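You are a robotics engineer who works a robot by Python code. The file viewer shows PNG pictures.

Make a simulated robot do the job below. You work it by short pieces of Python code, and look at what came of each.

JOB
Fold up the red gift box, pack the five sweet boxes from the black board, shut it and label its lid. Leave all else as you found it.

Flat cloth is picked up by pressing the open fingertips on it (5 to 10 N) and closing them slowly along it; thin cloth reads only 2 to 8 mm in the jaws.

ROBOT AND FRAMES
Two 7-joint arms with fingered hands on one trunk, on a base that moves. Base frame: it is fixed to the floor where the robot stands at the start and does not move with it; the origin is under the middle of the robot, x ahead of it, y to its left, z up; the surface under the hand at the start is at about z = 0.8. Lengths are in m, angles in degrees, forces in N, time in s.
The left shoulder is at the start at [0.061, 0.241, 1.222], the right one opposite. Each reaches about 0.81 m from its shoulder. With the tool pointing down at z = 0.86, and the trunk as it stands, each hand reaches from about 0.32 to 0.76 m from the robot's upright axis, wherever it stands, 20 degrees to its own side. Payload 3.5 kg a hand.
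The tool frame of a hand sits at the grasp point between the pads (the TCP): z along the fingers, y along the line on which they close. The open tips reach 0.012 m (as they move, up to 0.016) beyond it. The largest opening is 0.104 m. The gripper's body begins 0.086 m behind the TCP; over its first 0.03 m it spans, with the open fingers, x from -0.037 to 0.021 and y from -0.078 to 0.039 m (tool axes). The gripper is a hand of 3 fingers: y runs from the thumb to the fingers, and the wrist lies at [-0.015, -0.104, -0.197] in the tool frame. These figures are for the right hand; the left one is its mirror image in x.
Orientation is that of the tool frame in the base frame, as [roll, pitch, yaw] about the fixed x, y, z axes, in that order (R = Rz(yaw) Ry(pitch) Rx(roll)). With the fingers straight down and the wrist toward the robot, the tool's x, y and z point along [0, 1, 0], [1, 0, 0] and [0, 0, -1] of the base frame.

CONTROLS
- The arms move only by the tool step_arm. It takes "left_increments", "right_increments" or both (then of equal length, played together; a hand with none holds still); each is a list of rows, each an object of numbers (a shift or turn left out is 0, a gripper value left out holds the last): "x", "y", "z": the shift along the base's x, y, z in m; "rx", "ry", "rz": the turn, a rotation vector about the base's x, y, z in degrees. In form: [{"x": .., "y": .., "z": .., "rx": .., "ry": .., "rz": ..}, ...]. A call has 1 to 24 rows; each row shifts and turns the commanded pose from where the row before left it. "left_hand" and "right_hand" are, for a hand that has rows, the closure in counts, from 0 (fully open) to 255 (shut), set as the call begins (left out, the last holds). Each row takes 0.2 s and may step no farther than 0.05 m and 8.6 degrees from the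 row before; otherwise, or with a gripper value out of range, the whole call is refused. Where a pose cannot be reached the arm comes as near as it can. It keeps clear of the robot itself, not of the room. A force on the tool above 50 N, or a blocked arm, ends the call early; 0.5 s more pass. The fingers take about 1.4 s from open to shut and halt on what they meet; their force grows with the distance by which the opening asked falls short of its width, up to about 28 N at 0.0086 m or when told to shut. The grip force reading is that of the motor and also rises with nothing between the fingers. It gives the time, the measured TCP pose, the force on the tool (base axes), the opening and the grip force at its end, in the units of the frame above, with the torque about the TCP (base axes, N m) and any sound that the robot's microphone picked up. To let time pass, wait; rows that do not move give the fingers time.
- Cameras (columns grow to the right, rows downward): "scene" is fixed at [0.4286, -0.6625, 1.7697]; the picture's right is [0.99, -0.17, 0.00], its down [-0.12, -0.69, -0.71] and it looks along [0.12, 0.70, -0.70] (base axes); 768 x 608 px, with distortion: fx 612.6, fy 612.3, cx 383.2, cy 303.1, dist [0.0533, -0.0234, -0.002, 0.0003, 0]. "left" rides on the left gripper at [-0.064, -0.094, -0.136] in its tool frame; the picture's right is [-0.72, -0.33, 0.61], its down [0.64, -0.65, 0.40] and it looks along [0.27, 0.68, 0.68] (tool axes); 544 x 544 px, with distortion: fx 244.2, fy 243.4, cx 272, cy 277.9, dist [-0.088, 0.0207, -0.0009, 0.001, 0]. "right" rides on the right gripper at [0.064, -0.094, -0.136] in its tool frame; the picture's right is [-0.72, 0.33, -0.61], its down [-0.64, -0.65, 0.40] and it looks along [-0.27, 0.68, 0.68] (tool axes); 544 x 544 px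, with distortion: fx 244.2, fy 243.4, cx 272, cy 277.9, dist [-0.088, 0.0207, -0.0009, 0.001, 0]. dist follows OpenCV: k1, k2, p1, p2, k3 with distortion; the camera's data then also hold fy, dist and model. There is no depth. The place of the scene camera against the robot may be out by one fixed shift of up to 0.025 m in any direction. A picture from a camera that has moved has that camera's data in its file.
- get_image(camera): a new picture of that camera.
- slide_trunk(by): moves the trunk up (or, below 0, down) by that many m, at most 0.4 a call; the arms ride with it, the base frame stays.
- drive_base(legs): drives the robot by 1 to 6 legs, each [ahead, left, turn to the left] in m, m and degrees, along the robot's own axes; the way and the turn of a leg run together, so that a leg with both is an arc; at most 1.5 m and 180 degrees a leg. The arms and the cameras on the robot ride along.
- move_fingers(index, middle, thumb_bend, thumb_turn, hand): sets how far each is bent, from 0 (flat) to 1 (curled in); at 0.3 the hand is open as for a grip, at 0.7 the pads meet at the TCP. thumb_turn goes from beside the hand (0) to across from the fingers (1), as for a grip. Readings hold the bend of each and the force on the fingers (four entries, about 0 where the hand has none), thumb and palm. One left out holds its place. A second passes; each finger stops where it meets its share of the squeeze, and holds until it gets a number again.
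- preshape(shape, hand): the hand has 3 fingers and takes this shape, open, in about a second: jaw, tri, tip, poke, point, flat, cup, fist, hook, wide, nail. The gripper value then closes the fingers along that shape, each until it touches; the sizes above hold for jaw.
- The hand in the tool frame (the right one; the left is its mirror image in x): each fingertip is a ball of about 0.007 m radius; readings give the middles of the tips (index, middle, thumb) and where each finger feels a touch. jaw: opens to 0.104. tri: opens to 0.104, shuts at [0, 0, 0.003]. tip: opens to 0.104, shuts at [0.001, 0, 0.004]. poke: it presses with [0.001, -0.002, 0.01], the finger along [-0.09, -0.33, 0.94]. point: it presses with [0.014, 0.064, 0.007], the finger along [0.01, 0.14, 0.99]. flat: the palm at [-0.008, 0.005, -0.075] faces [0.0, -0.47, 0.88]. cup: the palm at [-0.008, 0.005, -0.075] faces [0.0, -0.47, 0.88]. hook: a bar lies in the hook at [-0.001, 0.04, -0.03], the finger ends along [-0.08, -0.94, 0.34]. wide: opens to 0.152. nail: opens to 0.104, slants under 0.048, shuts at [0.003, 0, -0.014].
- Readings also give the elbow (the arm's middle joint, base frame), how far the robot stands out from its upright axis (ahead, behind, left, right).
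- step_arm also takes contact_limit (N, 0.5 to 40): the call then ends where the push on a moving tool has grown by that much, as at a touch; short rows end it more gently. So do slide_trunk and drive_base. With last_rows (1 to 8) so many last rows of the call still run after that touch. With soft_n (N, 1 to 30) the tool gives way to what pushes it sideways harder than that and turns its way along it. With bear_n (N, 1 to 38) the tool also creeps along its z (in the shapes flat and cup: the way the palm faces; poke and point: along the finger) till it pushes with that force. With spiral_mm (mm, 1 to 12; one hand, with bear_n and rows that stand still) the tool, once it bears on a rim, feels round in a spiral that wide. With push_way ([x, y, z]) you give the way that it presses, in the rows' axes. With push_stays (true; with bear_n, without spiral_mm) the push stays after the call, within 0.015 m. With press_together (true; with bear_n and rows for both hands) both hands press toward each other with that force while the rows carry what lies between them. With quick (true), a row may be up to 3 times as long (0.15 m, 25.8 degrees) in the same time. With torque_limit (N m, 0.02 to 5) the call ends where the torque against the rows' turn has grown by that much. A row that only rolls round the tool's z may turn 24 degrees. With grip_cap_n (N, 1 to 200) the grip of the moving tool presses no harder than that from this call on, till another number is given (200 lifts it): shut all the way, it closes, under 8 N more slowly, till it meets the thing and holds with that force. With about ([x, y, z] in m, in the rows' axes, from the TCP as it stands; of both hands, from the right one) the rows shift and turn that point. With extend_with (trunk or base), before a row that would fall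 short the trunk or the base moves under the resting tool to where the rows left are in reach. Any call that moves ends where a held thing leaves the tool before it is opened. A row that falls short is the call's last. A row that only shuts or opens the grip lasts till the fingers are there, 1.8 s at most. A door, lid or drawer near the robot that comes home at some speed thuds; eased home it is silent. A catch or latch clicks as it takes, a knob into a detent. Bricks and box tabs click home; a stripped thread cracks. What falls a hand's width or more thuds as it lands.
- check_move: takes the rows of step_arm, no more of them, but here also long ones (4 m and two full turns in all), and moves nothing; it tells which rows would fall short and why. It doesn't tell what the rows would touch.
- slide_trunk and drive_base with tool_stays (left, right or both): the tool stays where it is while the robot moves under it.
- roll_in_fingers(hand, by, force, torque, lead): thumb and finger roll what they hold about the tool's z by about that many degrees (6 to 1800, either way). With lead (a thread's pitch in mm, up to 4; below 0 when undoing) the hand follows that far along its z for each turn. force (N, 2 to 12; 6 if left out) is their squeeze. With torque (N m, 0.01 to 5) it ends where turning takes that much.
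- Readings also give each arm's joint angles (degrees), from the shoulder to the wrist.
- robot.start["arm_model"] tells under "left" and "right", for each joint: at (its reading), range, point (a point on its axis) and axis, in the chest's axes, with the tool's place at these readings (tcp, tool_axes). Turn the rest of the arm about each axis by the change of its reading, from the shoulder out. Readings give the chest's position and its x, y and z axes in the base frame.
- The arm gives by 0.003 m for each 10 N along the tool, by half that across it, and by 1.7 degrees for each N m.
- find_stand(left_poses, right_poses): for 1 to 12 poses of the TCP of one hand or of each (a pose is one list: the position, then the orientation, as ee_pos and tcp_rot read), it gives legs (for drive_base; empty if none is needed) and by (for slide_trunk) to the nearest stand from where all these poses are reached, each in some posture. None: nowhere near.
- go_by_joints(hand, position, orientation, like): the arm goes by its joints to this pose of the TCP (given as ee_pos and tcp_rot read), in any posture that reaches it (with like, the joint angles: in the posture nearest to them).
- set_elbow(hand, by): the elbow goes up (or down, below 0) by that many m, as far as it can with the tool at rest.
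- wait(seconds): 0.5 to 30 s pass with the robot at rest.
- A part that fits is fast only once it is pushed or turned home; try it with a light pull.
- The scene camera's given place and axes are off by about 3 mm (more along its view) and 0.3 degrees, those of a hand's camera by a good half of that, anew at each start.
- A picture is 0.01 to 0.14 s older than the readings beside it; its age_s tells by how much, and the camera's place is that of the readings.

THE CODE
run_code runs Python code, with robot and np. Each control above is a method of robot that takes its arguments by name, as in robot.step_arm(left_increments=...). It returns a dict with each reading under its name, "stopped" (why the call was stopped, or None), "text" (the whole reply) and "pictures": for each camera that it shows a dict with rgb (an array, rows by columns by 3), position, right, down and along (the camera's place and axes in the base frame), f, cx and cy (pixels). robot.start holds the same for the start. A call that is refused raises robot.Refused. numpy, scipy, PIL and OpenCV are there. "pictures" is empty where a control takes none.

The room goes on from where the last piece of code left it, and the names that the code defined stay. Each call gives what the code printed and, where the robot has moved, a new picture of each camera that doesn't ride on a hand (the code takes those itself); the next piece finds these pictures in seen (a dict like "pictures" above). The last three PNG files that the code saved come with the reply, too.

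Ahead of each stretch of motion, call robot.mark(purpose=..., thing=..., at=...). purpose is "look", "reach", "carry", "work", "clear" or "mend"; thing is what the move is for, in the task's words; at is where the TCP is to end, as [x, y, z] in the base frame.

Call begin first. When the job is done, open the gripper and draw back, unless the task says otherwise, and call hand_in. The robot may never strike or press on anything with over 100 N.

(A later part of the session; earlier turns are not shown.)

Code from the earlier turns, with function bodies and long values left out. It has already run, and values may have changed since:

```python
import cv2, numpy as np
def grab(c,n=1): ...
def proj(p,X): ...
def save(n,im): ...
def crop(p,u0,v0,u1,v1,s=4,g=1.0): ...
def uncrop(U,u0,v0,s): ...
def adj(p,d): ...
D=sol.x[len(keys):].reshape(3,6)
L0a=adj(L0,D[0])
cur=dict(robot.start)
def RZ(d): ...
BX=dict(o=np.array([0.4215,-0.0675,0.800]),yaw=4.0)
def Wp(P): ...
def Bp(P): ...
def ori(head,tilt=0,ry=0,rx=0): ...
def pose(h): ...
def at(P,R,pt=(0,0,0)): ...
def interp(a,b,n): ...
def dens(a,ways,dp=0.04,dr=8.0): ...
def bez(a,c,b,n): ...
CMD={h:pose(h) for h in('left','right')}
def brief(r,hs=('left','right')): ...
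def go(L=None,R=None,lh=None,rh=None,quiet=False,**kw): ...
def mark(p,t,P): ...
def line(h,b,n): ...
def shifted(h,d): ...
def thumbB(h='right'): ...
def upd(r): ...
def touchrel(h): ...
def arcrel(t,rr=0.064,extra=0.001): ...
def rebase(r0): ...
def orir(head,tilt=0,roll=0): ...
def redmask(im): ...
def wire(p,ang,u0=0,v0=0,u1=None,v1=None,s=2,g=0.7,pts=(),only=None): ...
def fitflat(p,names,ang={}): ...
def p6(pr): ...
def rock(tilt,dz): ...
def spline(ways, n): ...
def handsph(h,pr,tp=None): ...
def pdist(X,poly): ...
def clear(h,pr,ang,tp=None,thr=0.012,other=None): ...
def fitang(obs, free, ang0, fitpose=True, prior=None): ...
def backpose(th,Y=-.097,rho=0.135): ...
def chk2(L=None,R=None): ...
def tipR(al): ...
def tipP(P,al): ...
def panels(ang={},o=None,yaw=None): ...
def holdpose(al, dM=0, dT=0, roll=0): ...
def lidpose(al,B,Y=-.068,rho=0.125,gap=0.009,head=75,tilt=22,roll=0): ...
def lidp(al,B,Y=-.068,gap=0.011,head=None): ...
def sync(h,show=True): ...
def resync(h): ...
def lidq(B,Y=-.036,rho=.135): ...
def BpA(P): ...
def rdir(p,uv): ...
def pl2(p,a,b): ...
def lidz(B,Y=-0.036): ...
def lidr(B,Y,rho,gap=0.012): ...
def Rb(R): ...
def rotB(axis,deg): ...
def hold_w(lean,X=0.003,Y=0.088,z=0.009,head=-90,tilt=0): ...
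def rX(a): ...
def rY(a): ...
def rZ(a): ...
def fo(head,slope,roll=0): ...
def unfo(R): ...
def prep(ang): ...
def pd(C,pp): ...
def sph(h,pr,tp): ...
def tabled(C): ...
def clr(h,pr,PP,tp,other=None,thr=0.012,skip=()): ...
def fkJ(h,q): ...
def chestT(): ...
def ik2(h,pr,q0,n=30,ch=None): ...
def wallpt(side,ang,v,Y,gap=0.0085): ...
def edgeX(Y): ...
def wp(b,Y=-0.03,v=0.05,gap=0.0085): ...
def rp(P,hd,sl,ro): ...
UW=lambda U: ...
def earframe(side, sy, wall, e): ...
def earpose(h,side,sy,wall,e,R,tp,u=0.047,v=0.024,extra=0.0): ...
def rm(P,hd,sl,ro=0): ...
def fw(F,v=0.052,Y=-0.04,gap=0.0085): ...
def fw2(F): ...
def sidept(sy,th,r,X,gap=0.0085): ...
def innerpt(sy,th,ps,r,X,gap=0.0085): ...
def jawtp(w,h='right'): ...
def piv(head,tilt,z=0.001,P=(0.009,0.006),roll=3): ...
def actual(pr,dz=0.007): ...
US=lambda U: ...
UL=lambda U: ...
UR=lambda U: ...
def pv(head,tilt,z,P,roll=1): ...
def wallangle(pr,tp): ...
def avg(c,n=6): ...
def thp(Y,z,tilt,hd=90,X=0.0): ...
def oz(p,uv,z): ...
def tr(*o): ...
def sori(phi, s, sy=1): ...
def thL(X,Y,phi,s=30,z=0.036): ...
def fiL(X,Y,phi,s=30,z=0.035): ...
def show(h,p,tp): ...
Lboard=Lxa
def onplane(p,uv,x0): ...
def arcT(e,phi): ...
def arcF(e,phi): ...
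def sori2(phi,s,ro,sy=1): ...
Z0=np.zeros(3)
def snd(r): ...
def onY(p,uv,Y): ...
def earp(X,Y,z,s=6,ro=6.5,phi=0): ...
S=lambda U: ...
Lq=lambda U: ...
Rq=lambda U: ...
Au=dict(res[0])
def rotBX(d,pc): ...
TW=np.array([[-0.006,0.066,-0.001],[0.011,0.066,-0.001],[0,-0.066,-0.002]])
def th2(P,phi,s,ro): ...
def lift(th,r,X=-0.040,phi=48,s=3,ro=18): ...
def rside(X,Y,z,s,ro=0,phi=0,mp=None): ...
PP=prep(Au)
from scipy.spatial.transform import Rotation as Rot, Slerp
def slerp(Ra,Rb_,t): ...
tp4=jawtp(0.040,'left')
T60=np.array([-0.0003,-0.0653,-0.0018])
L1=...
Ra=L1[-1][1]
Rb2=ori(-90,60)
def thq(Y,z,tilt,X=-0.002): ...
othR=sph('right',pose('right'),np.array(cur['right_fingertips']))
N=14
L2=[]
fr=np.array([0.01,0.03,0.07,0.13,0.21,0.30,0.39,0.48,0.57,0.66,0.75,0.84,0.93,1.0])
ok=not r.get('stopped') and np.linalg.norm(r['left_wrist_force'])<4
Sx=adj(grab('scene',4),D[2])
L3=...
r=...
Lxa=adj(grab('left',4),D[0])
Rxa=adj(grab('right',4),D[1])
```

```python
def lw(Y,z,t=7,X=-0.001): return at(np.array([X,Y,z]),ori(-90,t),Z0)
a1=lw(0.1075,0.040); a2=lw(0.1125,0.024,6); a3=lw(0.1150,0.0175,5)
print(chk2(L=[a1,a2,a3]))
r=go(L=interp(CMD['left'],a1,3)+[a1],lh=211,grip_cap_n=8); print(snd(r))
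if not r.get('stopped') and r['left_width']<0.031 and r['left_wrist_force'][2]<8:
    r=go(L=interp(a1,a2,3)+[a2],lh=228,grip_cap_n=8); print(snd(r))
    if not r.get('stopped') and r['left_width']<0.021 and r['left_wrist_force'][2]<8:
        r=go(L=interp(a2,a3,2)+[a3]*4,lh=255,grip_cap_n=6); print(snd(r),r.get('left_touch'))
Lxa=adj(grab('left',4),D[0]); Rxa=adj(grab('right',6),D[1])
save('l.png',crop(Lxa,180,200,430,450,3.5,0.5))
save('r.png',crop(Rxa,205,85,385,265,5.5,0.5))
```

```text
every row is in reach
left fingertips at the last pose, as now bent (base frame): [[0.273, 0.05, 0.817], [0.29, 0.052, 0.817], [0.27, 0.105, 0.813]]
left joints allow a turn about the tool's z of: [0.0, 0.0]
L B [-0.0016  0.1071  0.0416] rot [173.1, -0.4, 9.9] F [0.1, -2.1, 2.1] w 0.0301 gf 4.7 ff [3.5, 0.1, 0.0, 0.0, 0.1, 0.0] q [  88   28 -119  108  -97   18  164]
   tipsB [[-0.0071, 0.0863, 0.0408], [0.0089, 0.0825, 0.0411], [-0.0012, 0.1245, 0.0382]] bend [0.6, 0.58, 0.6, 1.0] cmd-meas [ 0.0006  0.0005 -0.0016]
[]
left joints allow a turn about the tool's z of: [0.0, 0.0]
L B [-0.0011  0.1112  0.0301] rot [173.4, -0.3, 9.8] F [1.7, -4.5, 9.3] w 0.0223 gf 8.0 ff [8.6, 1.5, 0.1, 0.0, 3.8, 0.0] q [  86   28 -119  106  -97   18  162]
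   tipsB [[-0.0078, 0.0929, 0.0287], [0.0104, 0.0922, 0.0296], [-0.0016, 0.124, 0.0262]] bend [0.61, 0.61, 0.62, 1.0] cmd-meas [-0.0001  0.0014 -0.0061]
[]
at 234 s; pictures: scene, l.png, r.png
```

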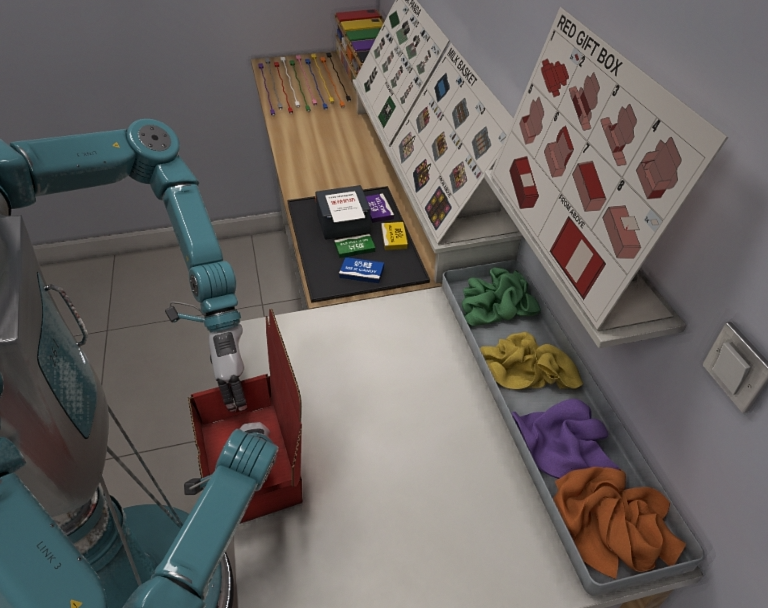

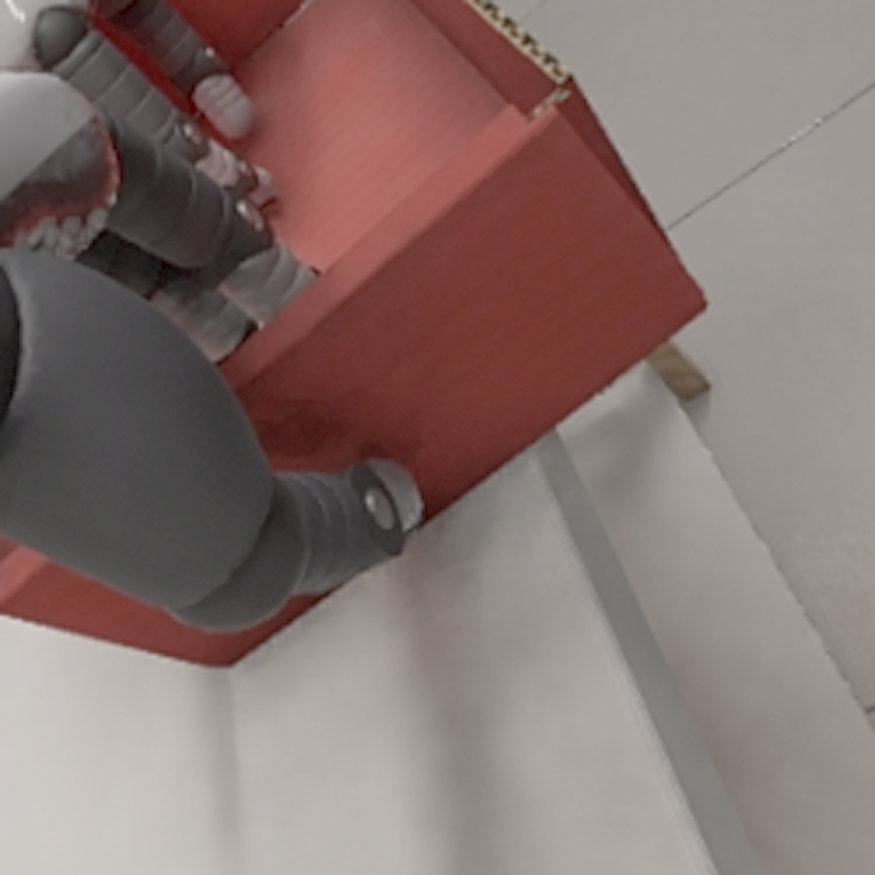

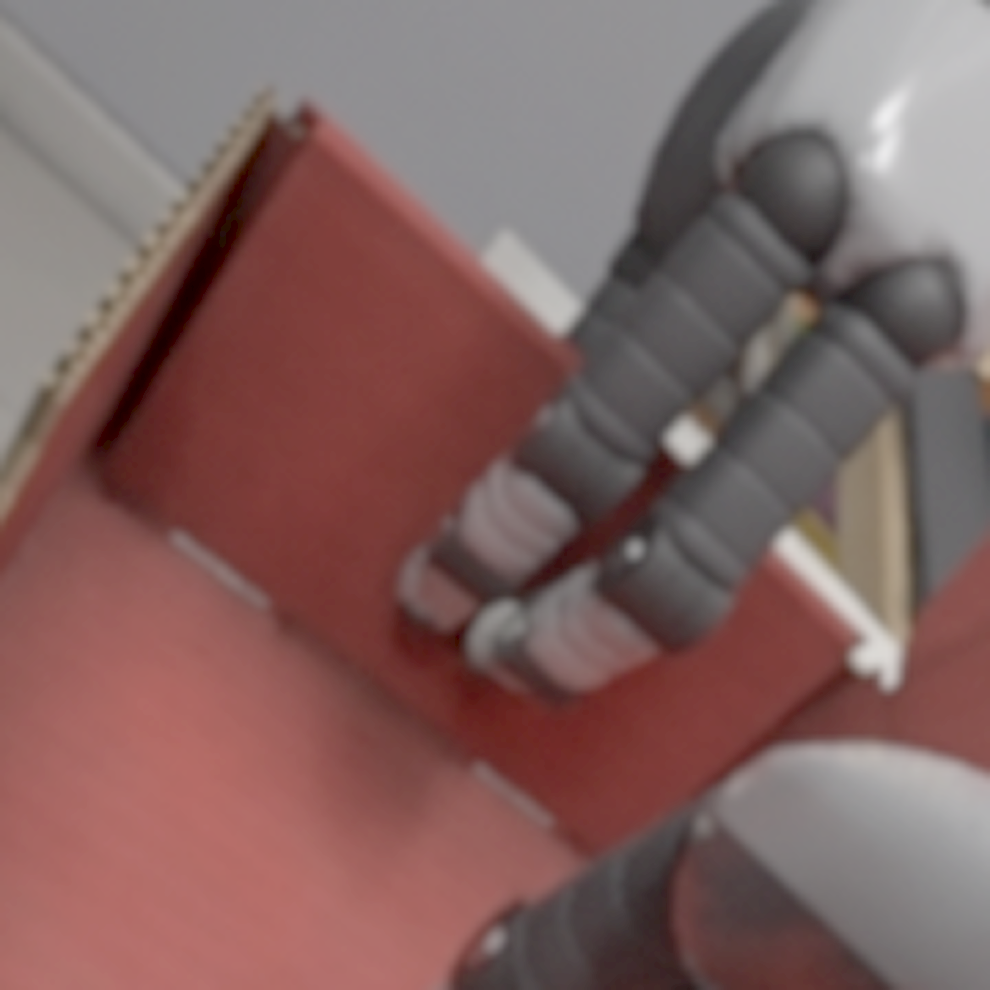

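```python
b1=lw(0.1135,0.028,6); b2=lw(0.1145,0.0265,6)
r=go(L=[b1,b2]+[b2]*5,lh=255,grip_cap_n=12); print(snd(r),r.get('left_touch'))
r=robot.wait(seconds=0.5); upd(r); cur['stopped']=r.get('stopped'); brief(cur,['left']); print(snd(r))
Lxa=adj(grab('left',4),D[0]); Rxa=adj(grab('right',6),D[1])
save('l.png',crop(Lxa,180,200,430,450,3.5,0.5))
save('r.png',crop(Rxa,205,85,385,265,5.5,0.5))
```

```text
left joints allow a turn about the tool's z of: [0.0, 0.0]
L B [-0.0018  0.1127  0.0309] rot [173.6, -0.2, 9.7] F [-0.6, -5.1, 5.1] w 0.0223 gf 12.1 ff [10.6, 2.0, 0.1, 0.0, 6.4, 0.1] q [  86   28 -119  106  -96   18  162]
   tipsB [[-0.0084, 0.0944, 0.0294], [0.0098, 0.0938, 0.0303], [-0.0024, 0.125, 0.0285]] bend [0.62, 0.62, 0.63, 1.0] cmd-meas [ 0.0005  0.0019 -0.0044]
[] [[-0.0062, 0.0125, 0.0051], [0.0105, 0.0128, 0.0034], [-0.0006, -0.0067, 0.0012]]
L B [-0.0018  0.1127  0.0309] rot [173.5, -0.1, 9.7] F [0.0, -6.2, 5.7] w 0.0223 gf 11.9 ff [10.6, 2.0, 0.1, 0.0, 6.4, 0.0] q [  86   28 -119  106  -96   18  162]
   tipsB [[-0.0084, 0.0944, 0.0294], [0.0098, 0.0938, 0.0304], [-0.0024, 0.125, 0.0285]] bend [0.62, 0.62, 0.63, 1.0] cmd-meas [ 0.0005  0.0019 -0.0044]
[]
at 237 s; pictures: scene, l.png, r.png
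```

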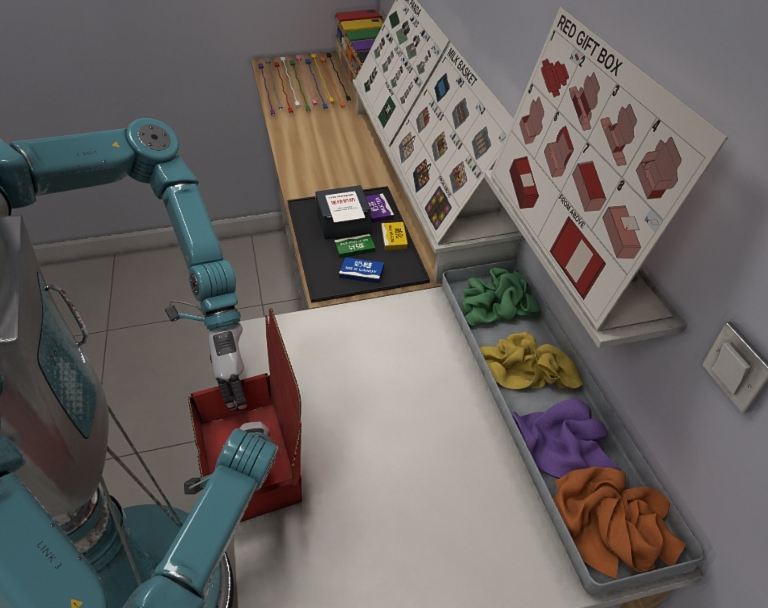

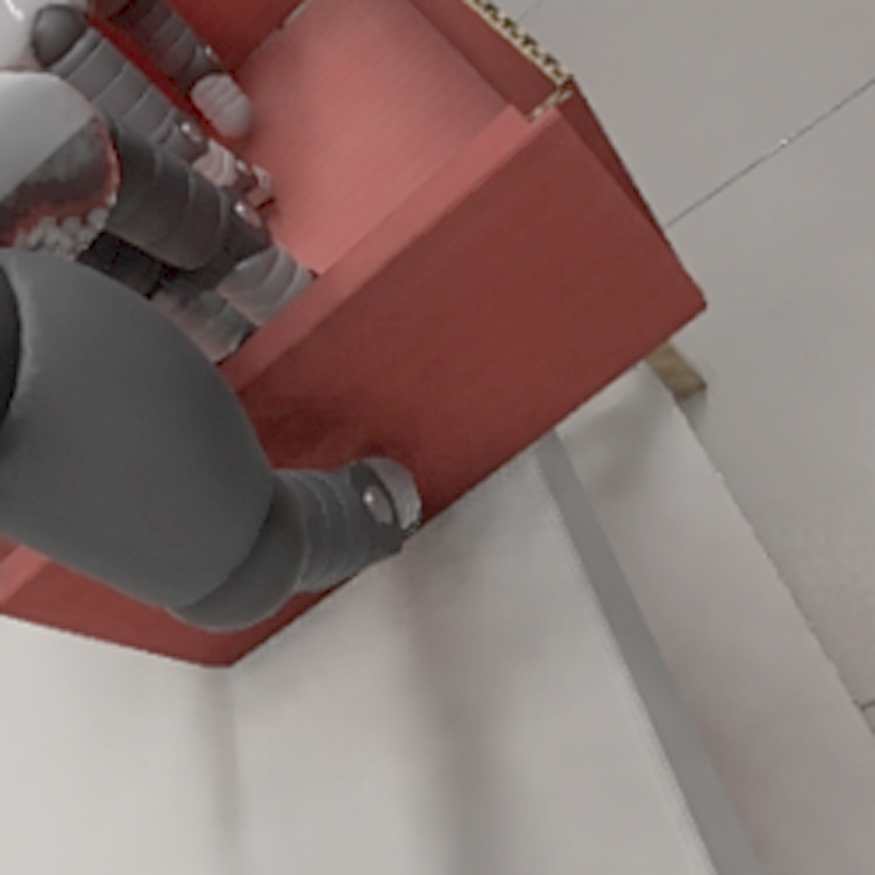

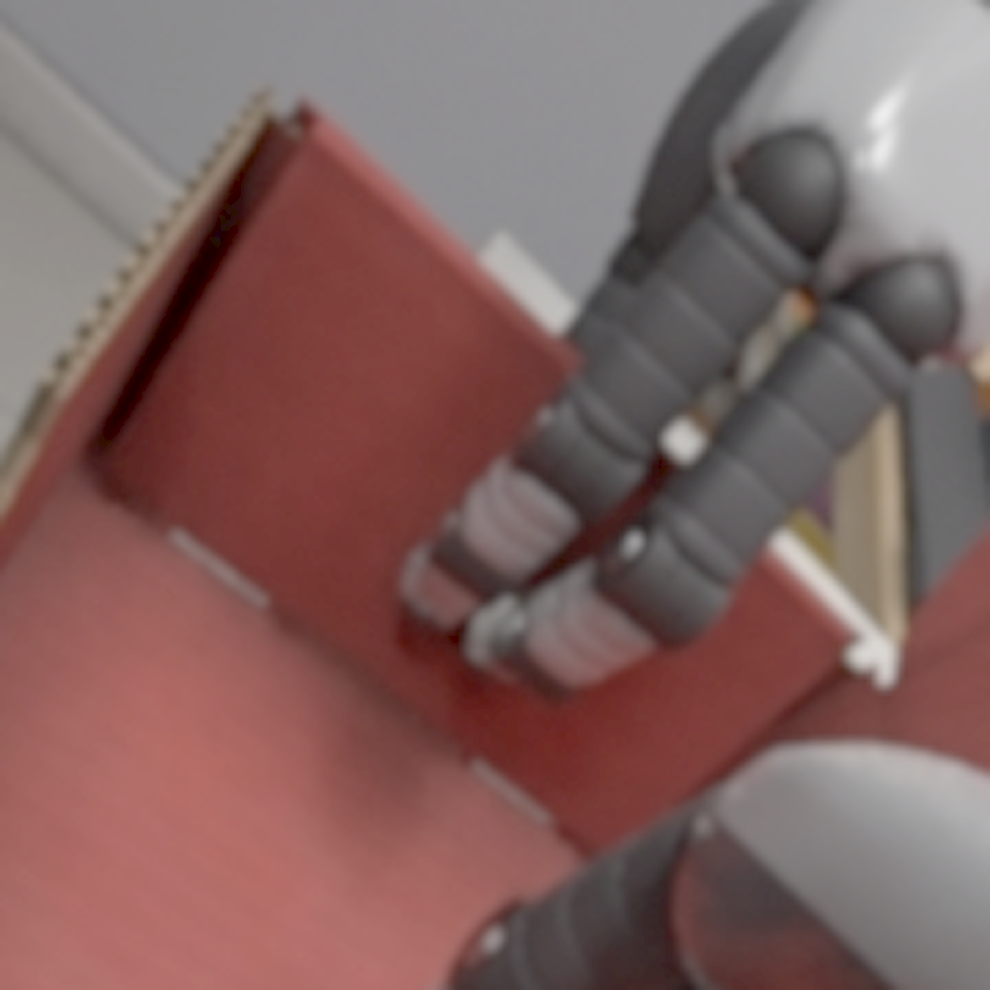

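```python
b3=lw(0.1130,0.0325,6)
r=go(L=[b3]*5,lh=255,grip_cap_n=19); print(snd(r),r.get('left_touch'))
r=robot.wait(seconds=0.5); upd(r); cur['stopped']=r.get('stopped'); brief(cur,['left']); print(snd(r))
Rxa=adj(grab('right',6),D[1])
save('r.png',crop(Rxa,205,85,385,265,5.5,0.5))
```

```text
left joints allow a turn about the tool's z of: [0.0, 0.0]
L B [-0.0016  0.1133  0.0306] rot [174.0, -0.1, 9.8] F [1.5, -4.3, -0.7] w 0.0191 gf 18.9 ff [11.2, 2.1, 0.0, 0.0, 8.7, 0.0] q [  87   28 -119  107  -97   19  163]
   tipsB [[-0.0079, 0.0976, 0.0294], [0.0099, 0.0976, 0.0293], [-0.0016, 0.1242, 0.0278]] bend [0.65, 0.64, 0.64, 1.0] cmd-meas [ 0.0006 -0.0002  0.0019]
[] [[-0.0067, 0.0108, 0.0039], [0.0111, 0.0104, 0.0031], [-0.0003, -0.0059, 0.0022]]
L B [-0.0023  0.1139  0.0332] rot [174.0, -0.1, 9.7] F [0.1, -3.6, -0.6] w 0.0162 gf 19.4 ff [12.2, 2.5, 0.0, 0.0, 11.0, 0.0] q [  87   28 -119  107  -97   19  163]
   tipsB [[-0.0072, 0.1009, 0.0304], [0.0084, 0.0987, 0.0316], [-0.0022, 0.1249, 0.0304]] bend [0.65, 0.65, 0.65, 1.0] cmd-meas [ 0.0014 -0.0007 -0.0007]
[]
at 239 s; pictures: scene, r.png
```

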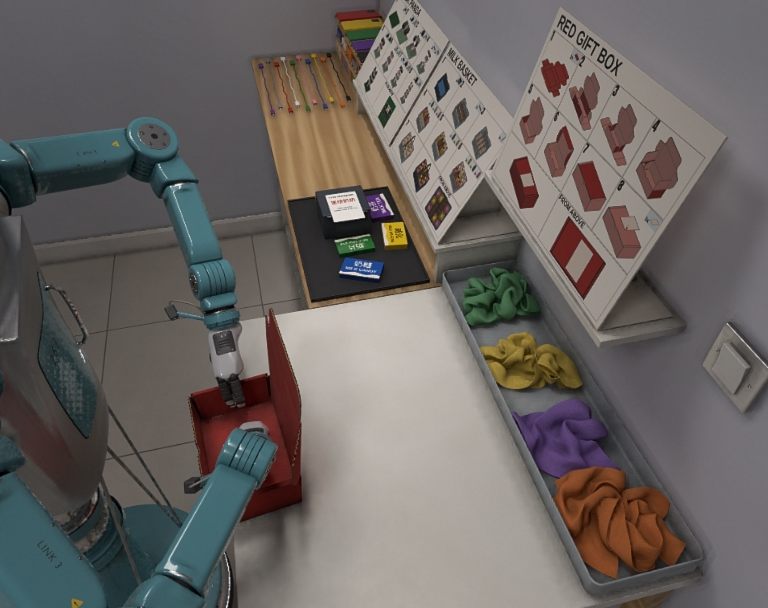

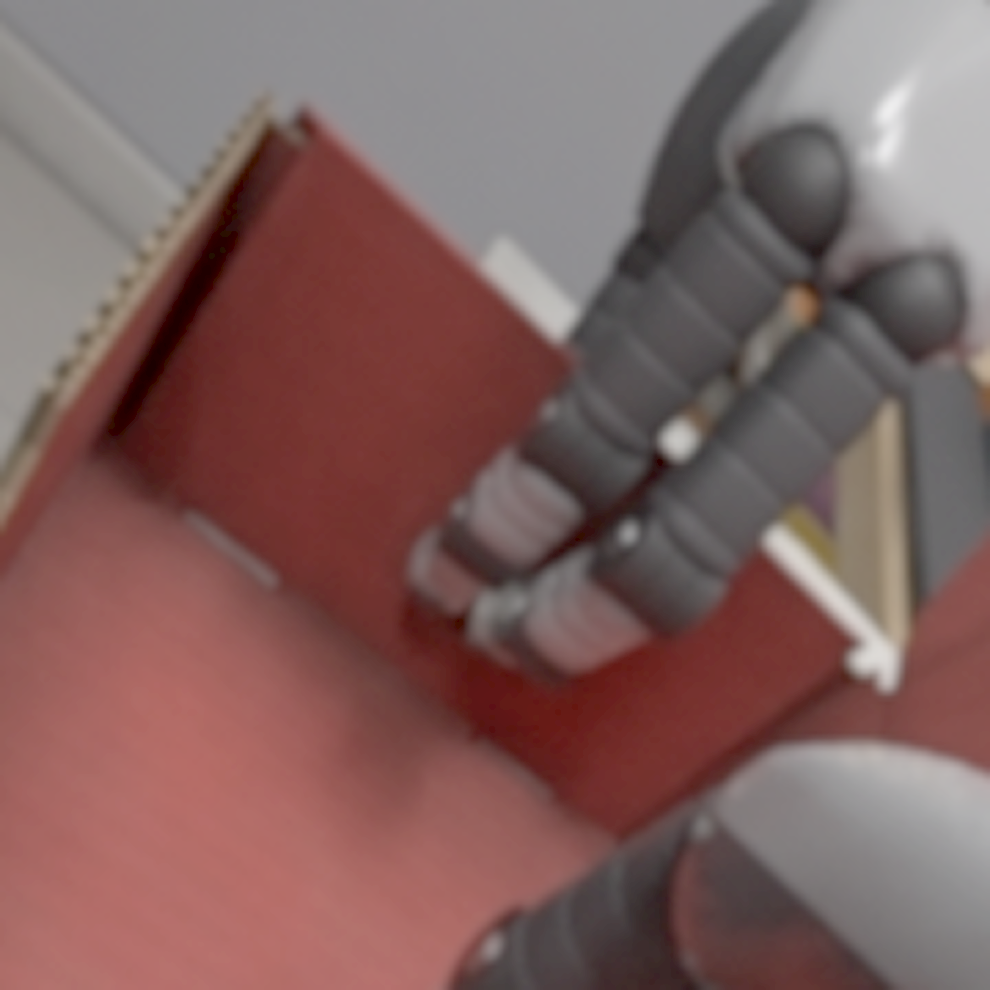

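```python
b4=lw(0.1140,0.0335,6)
r=go(L=[b4]*6,lh=255,grip_cap_n=200); print(snd(r),r.get('left_touch'))
r=robot.wait(seconds=0.5); upd(r); cur['stopped']=r.get('stopped'); brief(cur,['left']); print(snd(r))
Rxa=adj(grab('right',6),D[1])
save('r.png',crop(Rxa,205,85,385,265,5.5,0.5))
```

```text
left joints allow a turn about the tool's z of: [0.0, 0.0]
L B [-0.0023  0.1149  0.032 ] rot [174.1, 0.0, 9.8] F [-0.2, 1.4, -0.6] w 0.0102 gf 27.7 ff [15.7, 4.7, 0.0, 0.1, 21.0, 0.0] q [  86   28 -119  107  -97   19  162]
   tipsB [[-0.0081, 0.1047, 0.0299], [0.008, 0.1048, 0.0312], [-0.0017, 0.1233, 0.0305]] bend [0.69, 0.69, 0.66, 1.0] cmd-meas [ 0.0014 -0.0007  0.0015]
[] [[-0.0057, 0.0064, 0.0026], [0.0107, 0.0064, 0.0009], [0.0002, -0.0035, 0.0018]]
L B [-0.0023  0.1149  0.0321] rot [174.1, 0.0, 9.8] F [-1.0, 1.5, 0.4] w 0.0101 gf 27.8 ff [15.5, 4.5, 0.0, 0.1, 21.5, 0.0] q [  87   28 -119  107  -96   19  162]
   tipsB [[-0.0081, 0.1047, 0.03], [0.008, 0.1048, 0.0313], [-0.0017, 0.1233, 0.0306]] bend [0.69, 0.69, 0.66, 1.0] cmd-meas [ 0.0014 -0.0007  0.0014]
[]
at 242 s; pictures: scene, r.png
```

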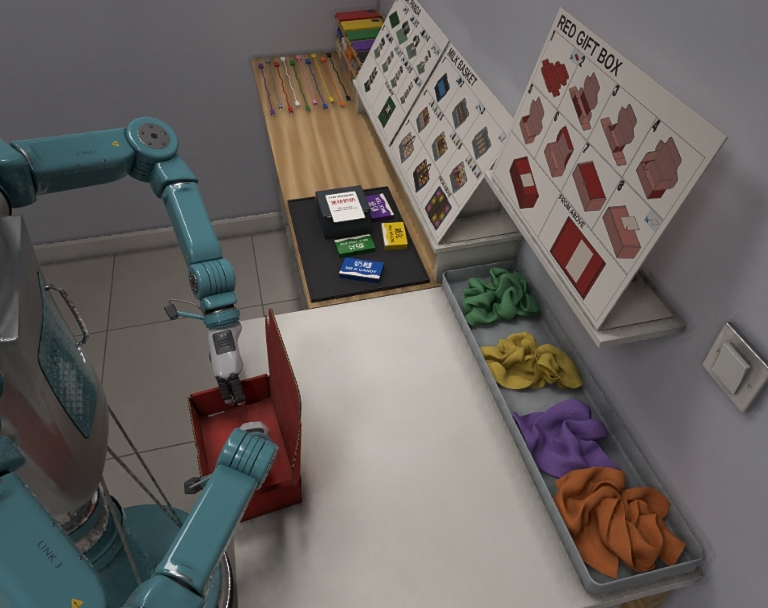

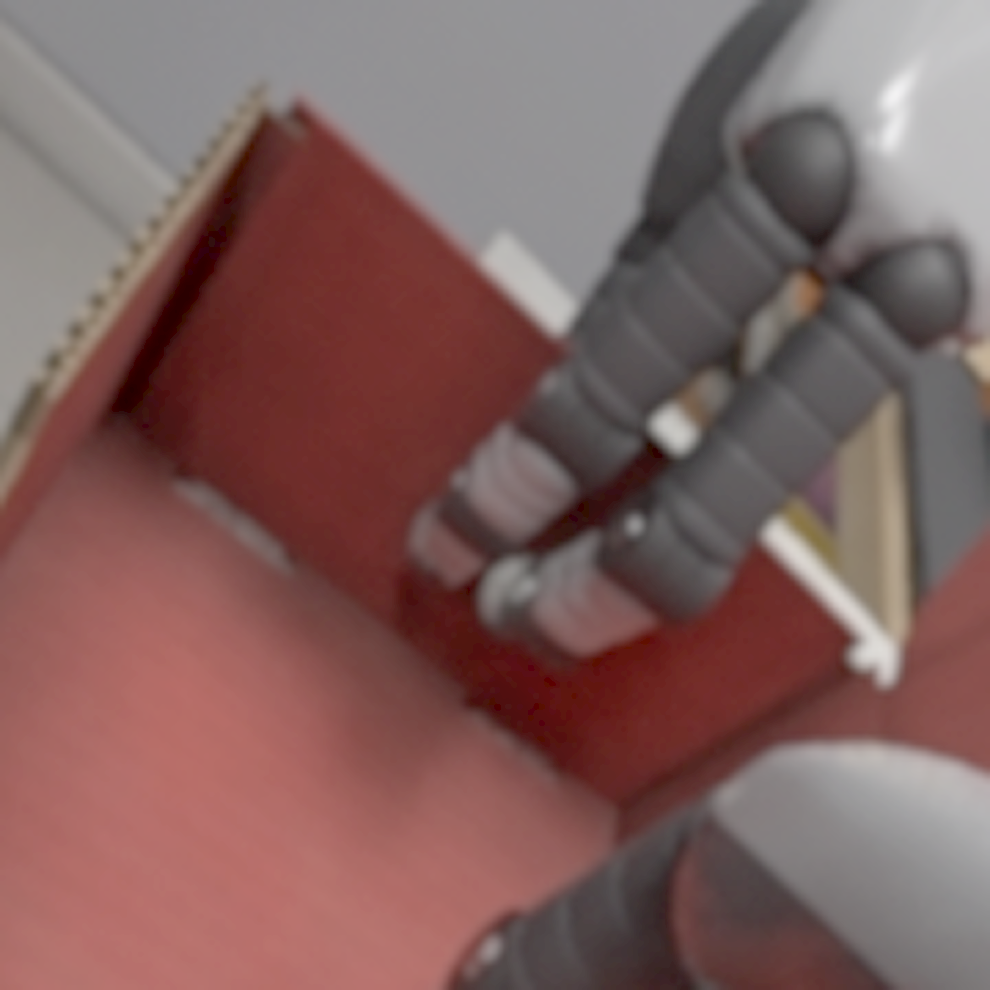

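```python
b5=lw(0.1143,0.026,6)
r=go(L=[b4]+interp(b4,b5,3),lh=255,grip_cap_n=6); print(snd(r),r.get('left_touch'))
tpr8=jawtp(0.080); mid8=(tpr8[1]+tpr8[2])/2
r0=CMD['right']
q1=(r0[0]+np.array([0,0,0.03]),r0[1]); q2=at(np.array([0.004,-0.04,0.085]),ori(74,10),Z0)
q3=rside(-0.002,-0.03,0.105,30,6.5,-25,mid8); q4=rside(-0.001,0.03,0.098,25,6.5,-5,mid8); q5=rside(-0.001,0.085,0.092,25,6.5,0,mid8); q6=rside(-0.001,0.107,0.086,25,6.5,0,mid8); q7=rside(-0.001,0.107,0.055,25,6.5,0,mid8)
Au.update(oL=90,iL=180)
PP=prep(Au); othL=sph('left',pose('left'),np.array(cur['left_fingertips']))
Rs=dens(r0,[q1,q2,q3,q4,q5,q6],0.035,8.2)
for p in Rs: print(show('right',p,tpr8),clr('right',p,PP,tpr8,other=othL,thr=0.008))
print(len(Rs),chk2(R=Rs+[q7]))
```

```text
left joints allow a turn about the tool's z of: [0.0, 0.0]
L B [-0.0016  0.1138  0.0302] rot [173.7, -0.1, 9.8] F [0.6, 0.8, 6.1] w 0.0109 gf 6.1 ff [4.8, 0.0, 0.1, 0.0, 4.9, 0.0] q [  86   28 -119  106  -96   19  162]
   tipsB [[-0.0074, 0.1035, 0.0282], [0.0083, 0.1007, 0.029], [-0.0016, 0.1242, 0.0271]] bend [0.69, 0.67, 0.66, 1.0] cmd-meas [ 0.0005  0.0006 -0.0042]
[] [[-0.0057, 0.0052, 0.0033], None, [-0.0001, -0.0055, 0.003]]
[[0.012, 0.002, 0.034], [0.029, -0.001, 0.034], [-0.002, -0.092, 0.036]] {'thbP-sR': 1, 'thb-sR': 1, 'thbP-iR': 1, 'thb-iR': 1}
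[[0.012, 0.005, 0.061], [0.028, 0.001, 0.061], [-0.005, -0.089, 0.055]] {'thb-sR': 7, 'thb-iR': 7}
[[0.011, 0.007, 0.089], [0.028, 0.002, 0.089], [-0.009, -0.085, 0.074]] {}
[[0.014, 0.007, 0.094], [0.03, 0.001, 0.093], [-0.014, -0.082, 0.075]] {}
[[0.017, 0.007, 0.099], [0.032, 0.0, 0.095], [-0.018, -0.079, 0.077]] {}
[[0.02, 0.006, 0.104], [0.034, -0.001, 0.098], [-0.023, -0.075, 0.08]] {}
[[0.023, 0.005, 0.107], [0.036, -0.002, 0.1], [-0.027, -0.071, 0.083]] {}
[[0.026, 0.004, 0.111], [0.038, -0.004, 0.102], [-0.031, -0.067, 0.086]] {}
[[0.029, 0.003, 0.114], [0.039, -0.005, 0.103], [-0.035, -0.063, 0.09]] {}
[[0.031, 0.001, 0.116], [0.04, -0.007, 0.104], [-0.039, -0.059, 0.095]] {'midP-lid': 7, 'mid-lid': 7}
[[0.034, -0.001, 0.118], [0.041, -0.008, 0.104], [-0.042, -0.055, 0.1]] {'midP-lid': 5, 'mid-lid': 5}
[[0.036, -0.003, 0.119], [0.041, -0.009, 0.105], [-0.045, -0.051, 0.105]] {'midP-lid': 4, 'mid-lid': 4}
[[0.039, 0.012, 0.117], [0.043, 0.005, 0.102], [-0.047, -0.025, 0.103]] {'midP-lid': 4, 'mid-lid': 4}
[[0.042, 0.027, 0.115], [0.045, 0.02, 0.1], [-0.048, -0.0, 0.1]] {'midP-lid': 6, 'mid-lid': 6}
[[0.044, 0.042, 0.113], [0.047, 0.035, 0.098], [-0.049, 0.025, 0.098]] {}
[[0.044, 0.067, 0.11], [0.047, 0.06, 0.095], [-0.049, 0.055, 0.095]] {}
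[[0.045, 0.093, 0.107], [0.047, 0.085, 0.092], [-0.049, 0.085, 0.092]] {}
[[0.045, 0.115, 0.101], [0.047, 0.107, 0.086], [-0.049, 0.107, 0.086]] {'idx-HAND': 7}
18 every row is in reach
right fingertips at the last pose, as now bent (base frame): [[0.296, 0.078, 0.868], [0.299, 0.072, 0.852], [0.253, 0.065, 0.858]]
at 243 s; pictures: scene
```

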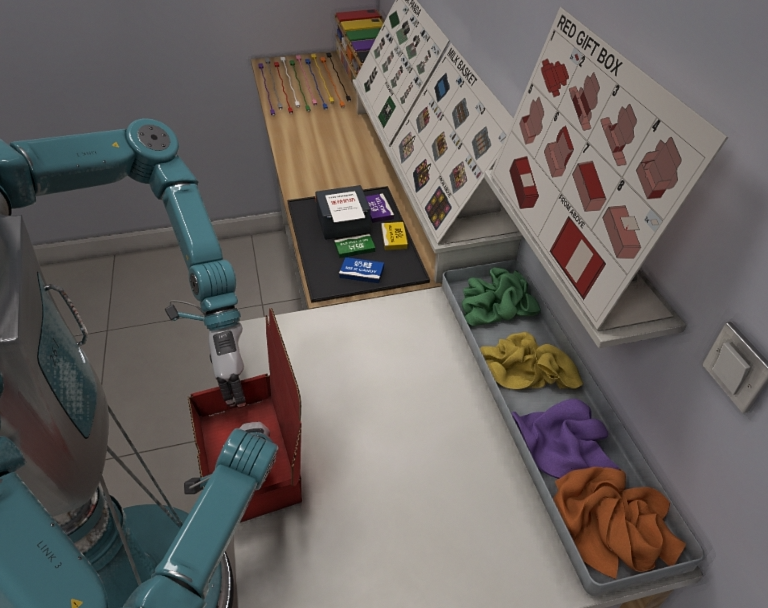

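```python
q1=(r0[0]+RZ(BX['yaw'])@np.array([0,0.008,0.03]),r0[1]); q2=at(np.array([0.002,-0.025,0.085]),ori(74,10),Z0)
q3=rside(-0.005,-0.02,0.105,30,6.5,-25,mid8); q4=rside(-0.003,0.035,0.098,25,6.5,-5,mid8); q6=rside(0.001,0.106,0.085,25,5.5,0,mid8)
Rs=dens(r0,[q1,q2,q3,q4,q5,q6],0.035,8.2)
mark('reach','red gift box: top of the left wall',Bp(q6[0]))
r=go(R=Rs,rh=59); print(snd(r)); brief(cur,['left'])
Lxa=adj(grab('left',6),D[0]); Rxa=adj(grab('right',6),D[1])
save('l.png',crop(Lxa,230,140,400,310,6,0.5)); save('r.png',crop(Rxa,180,340,340,500,6,0.5))
th=pose('right')[0]+pose('right')[1]@np.array(cur['right_fingertips'][2])
print('thumb',np.round(Bp(th),4),(np.array(proj(Lxa,th)).reshape(-1)[:2]-[230,140])*6,(np.array(proj(Rxa,th)).reshape(-1)[:2]-[180,340])*6)
```

```text
right joints allow a turn about the tool's z of: [140.0, -20.0]
R B [0.001  0.1061 0.0904] rot [168.6, -64.6, 112.4] F [0.5, -0.3, -0.2] w 0.0827 gf 0.0 ff [0.0, 0.0, 0.0, 0.0, 0.0, 0.1] q [ 30  48 -76 122 -37 -24 146]
   tipsB [[0.0469, 0.1145, 0.0977], [0.0493, 0.1064, 0.0829], [-0.0469, 0.108, 0.0839]] bend [0.39, 0.39, 0.37, 0.99] cmd-meas [ 0.     -0.001   0.0011]
[]
right joints allow a turn about the tool's z of: [140.0, -20.0]
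L B [-0.0029  0.114   0.0299] rot [173.8, 0.0, 9.8] F [0.5, 0.0, 3.5] w 0.0105 gf 6.1 ff [4.7, 0.0, 0.0, 0.0, 4.4, 0.0] q [  86   28 -119  106  -96   19  161]
   tipsB [[-0.0081, 0.1037, 0.0266], [0.0074, 0.1019, 0.0288], [-0.0029, 0.1244, 0.0269]] bend [0.69, 0.67, 0.66, 1.0] cmd-meas [ 0.0018  0.0006 -0.0039]
thumb [-0.0469  0.108   0.0839] [275.82346049 541.20948041] [312.8943885  319.03625115]
at 248 s; pictures: scene, l.png, r.png
```

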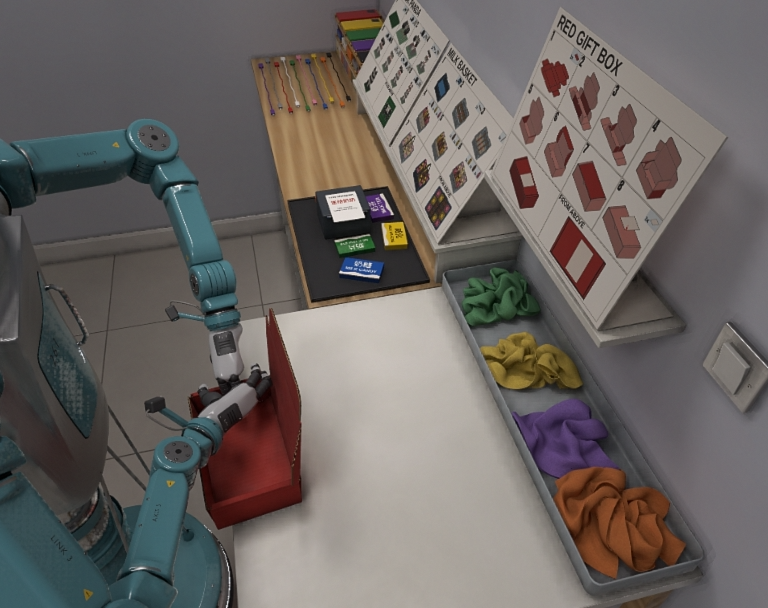

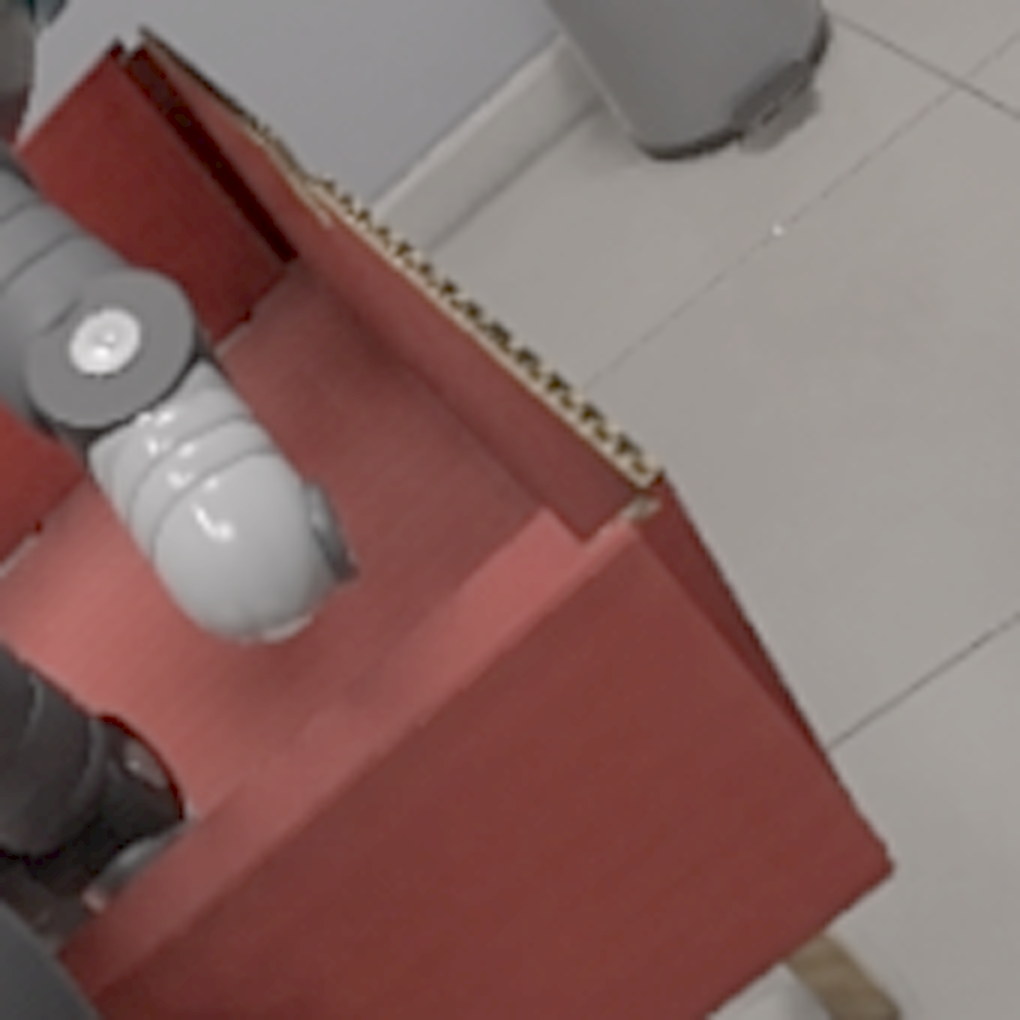

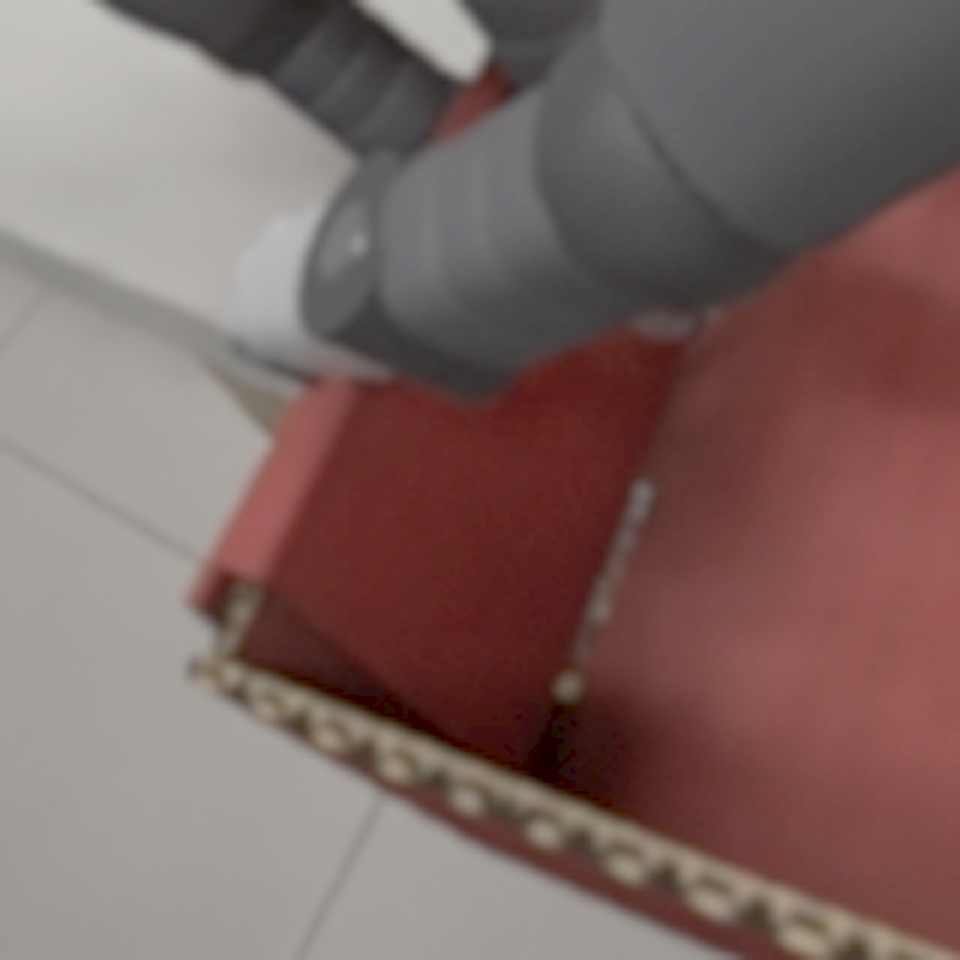

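```python
Lq=lambda U: uncrop(U,230,140,6); Rq=lambda U: uncrop(U,180,340,6)
tt=Bp(tr((Lxa,Lq((243,550))),(Rxa,Rq((305,305))))); si=Bp(tr((Lxa,Lq((545,508))),(Rxa,Rq((265,582)))))
print(np.round(tt,4),np.round(si,4))
dY=(si[1]-tt[1])-0.0022; print(dY)
dY=float(np.clip(dY,-0.005,0.003))
q65=rside(0.001,0.106+dY,0.078,25,5.5,0,mid8); q7=rside(0.001,0.105+dY,0.054,25,5.5,0,mid8)
mark('work','red gift box: tabs of the left wall',Bp(q7[0]))
r=go(R=[q65]+interp(q65,q7,5)+[q7]); print(snd(r),r.get('right_touch')); brief(cur,['left'])
Rxa=adj(grab('right',6),D[1]); save('r.png',crop(Rxa,180,340,340,500,6,0.5))
```

```text
[-0.0454  0.1087  0.086 ] [-0.0666  0.1106  0.0687]
-0.00029349366437825914
right joints allow a turn about the tool's z of: [130.0, -10.0] | heard: click, click
R B [-0.0009  0.106   0.0734] rot [164.5, -65.2, 117.1] F [-2.7, -2.6, 26.0] w 0.0789 gf 1.2 ff [0.1, 20.0, 0.0, 0.0, 9.0, 0.0] q [ 23  46 -70 117 -45 -18 150]
   tipsB [[0.0402, 0.115, 0.0815], [0.0487, 0.1094, 0.0741], [-0.0455, 0.1104, 0.0738]] bend [0.42, 0.38, 0.41, 0.95] cmd-meas [ 0.0021 -0.0018 -0.0129]
['heard: click, click'] [None, [-0.0067, 0.0492, 0.0108], [0.0031, -0.0493, 0.012]]
right joints allow a turn about the tool's z of: [130.0, -10.0] | heard: click, click
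L B [-0.0029  0.1164  0.0278] rot [174.1, -0.1, 9.8] F [0.6, 3.2, 2.6] w 0.0108 gf 6.2 ff [3.4, 0.0, 0.1, 0.0, 5.4, 0.0] q [  86   28 -119  106  -96   19  161]
   tipsB [[-0.0089, 0.1075, 0.0248], [0.0074, 0.1043, 0.0267], [-0.0013, 0.1267, 0.0245]] bend [0.69, 0.67, 0.66, 1.0] cmd-meas [ 0.0022 -0.0018 -0.0018]
at 249 s; pictures: scene, r.png
```

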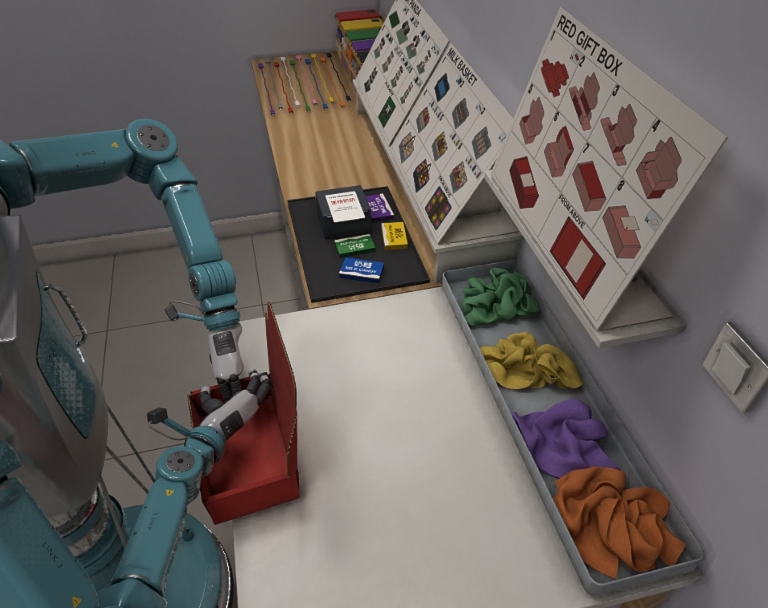

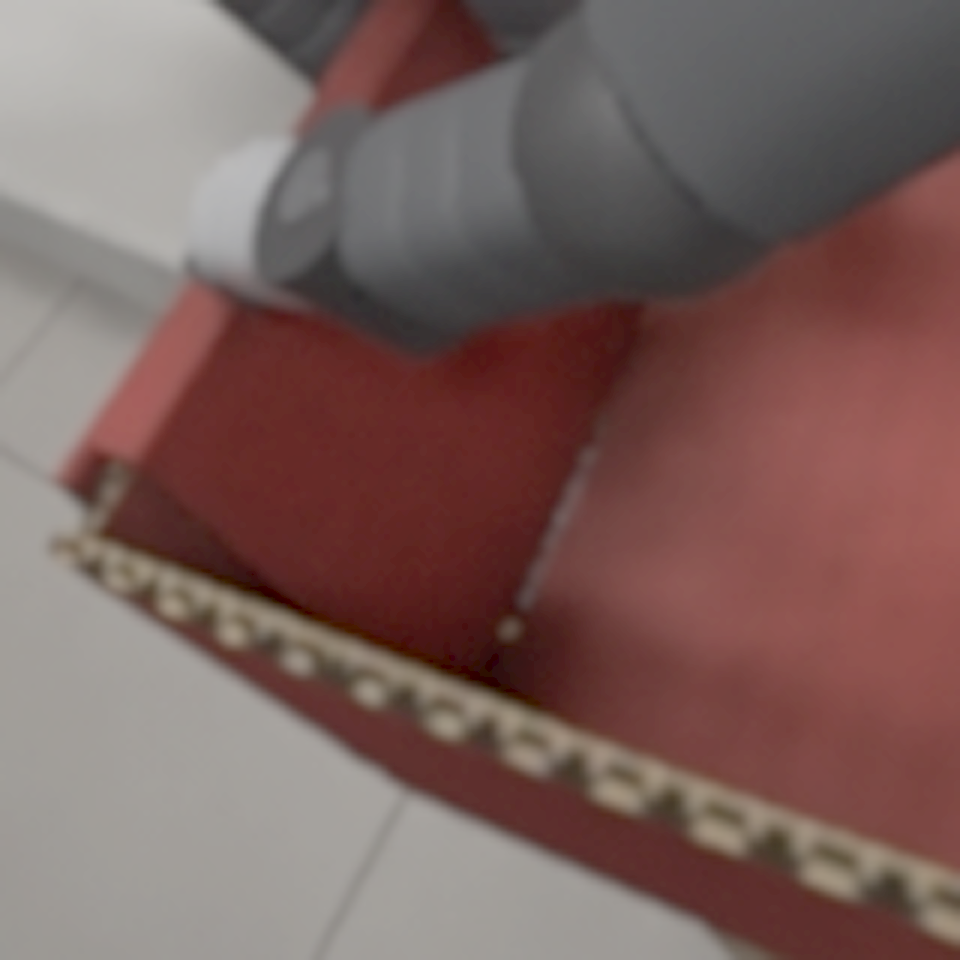

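```python
Sx=adj(grab('scene',8),D[2])
save('s.png',crop(Sx,280,175,440,310,7,0.6))
save('l.png',crop(Lboard,0,40,230,215,5,0.6))
save('l0.png',crop(L0a,0,0,544,544,2,0.7))
```

```text
at 249 s; pictures: s.png, l.png, l0.png
```

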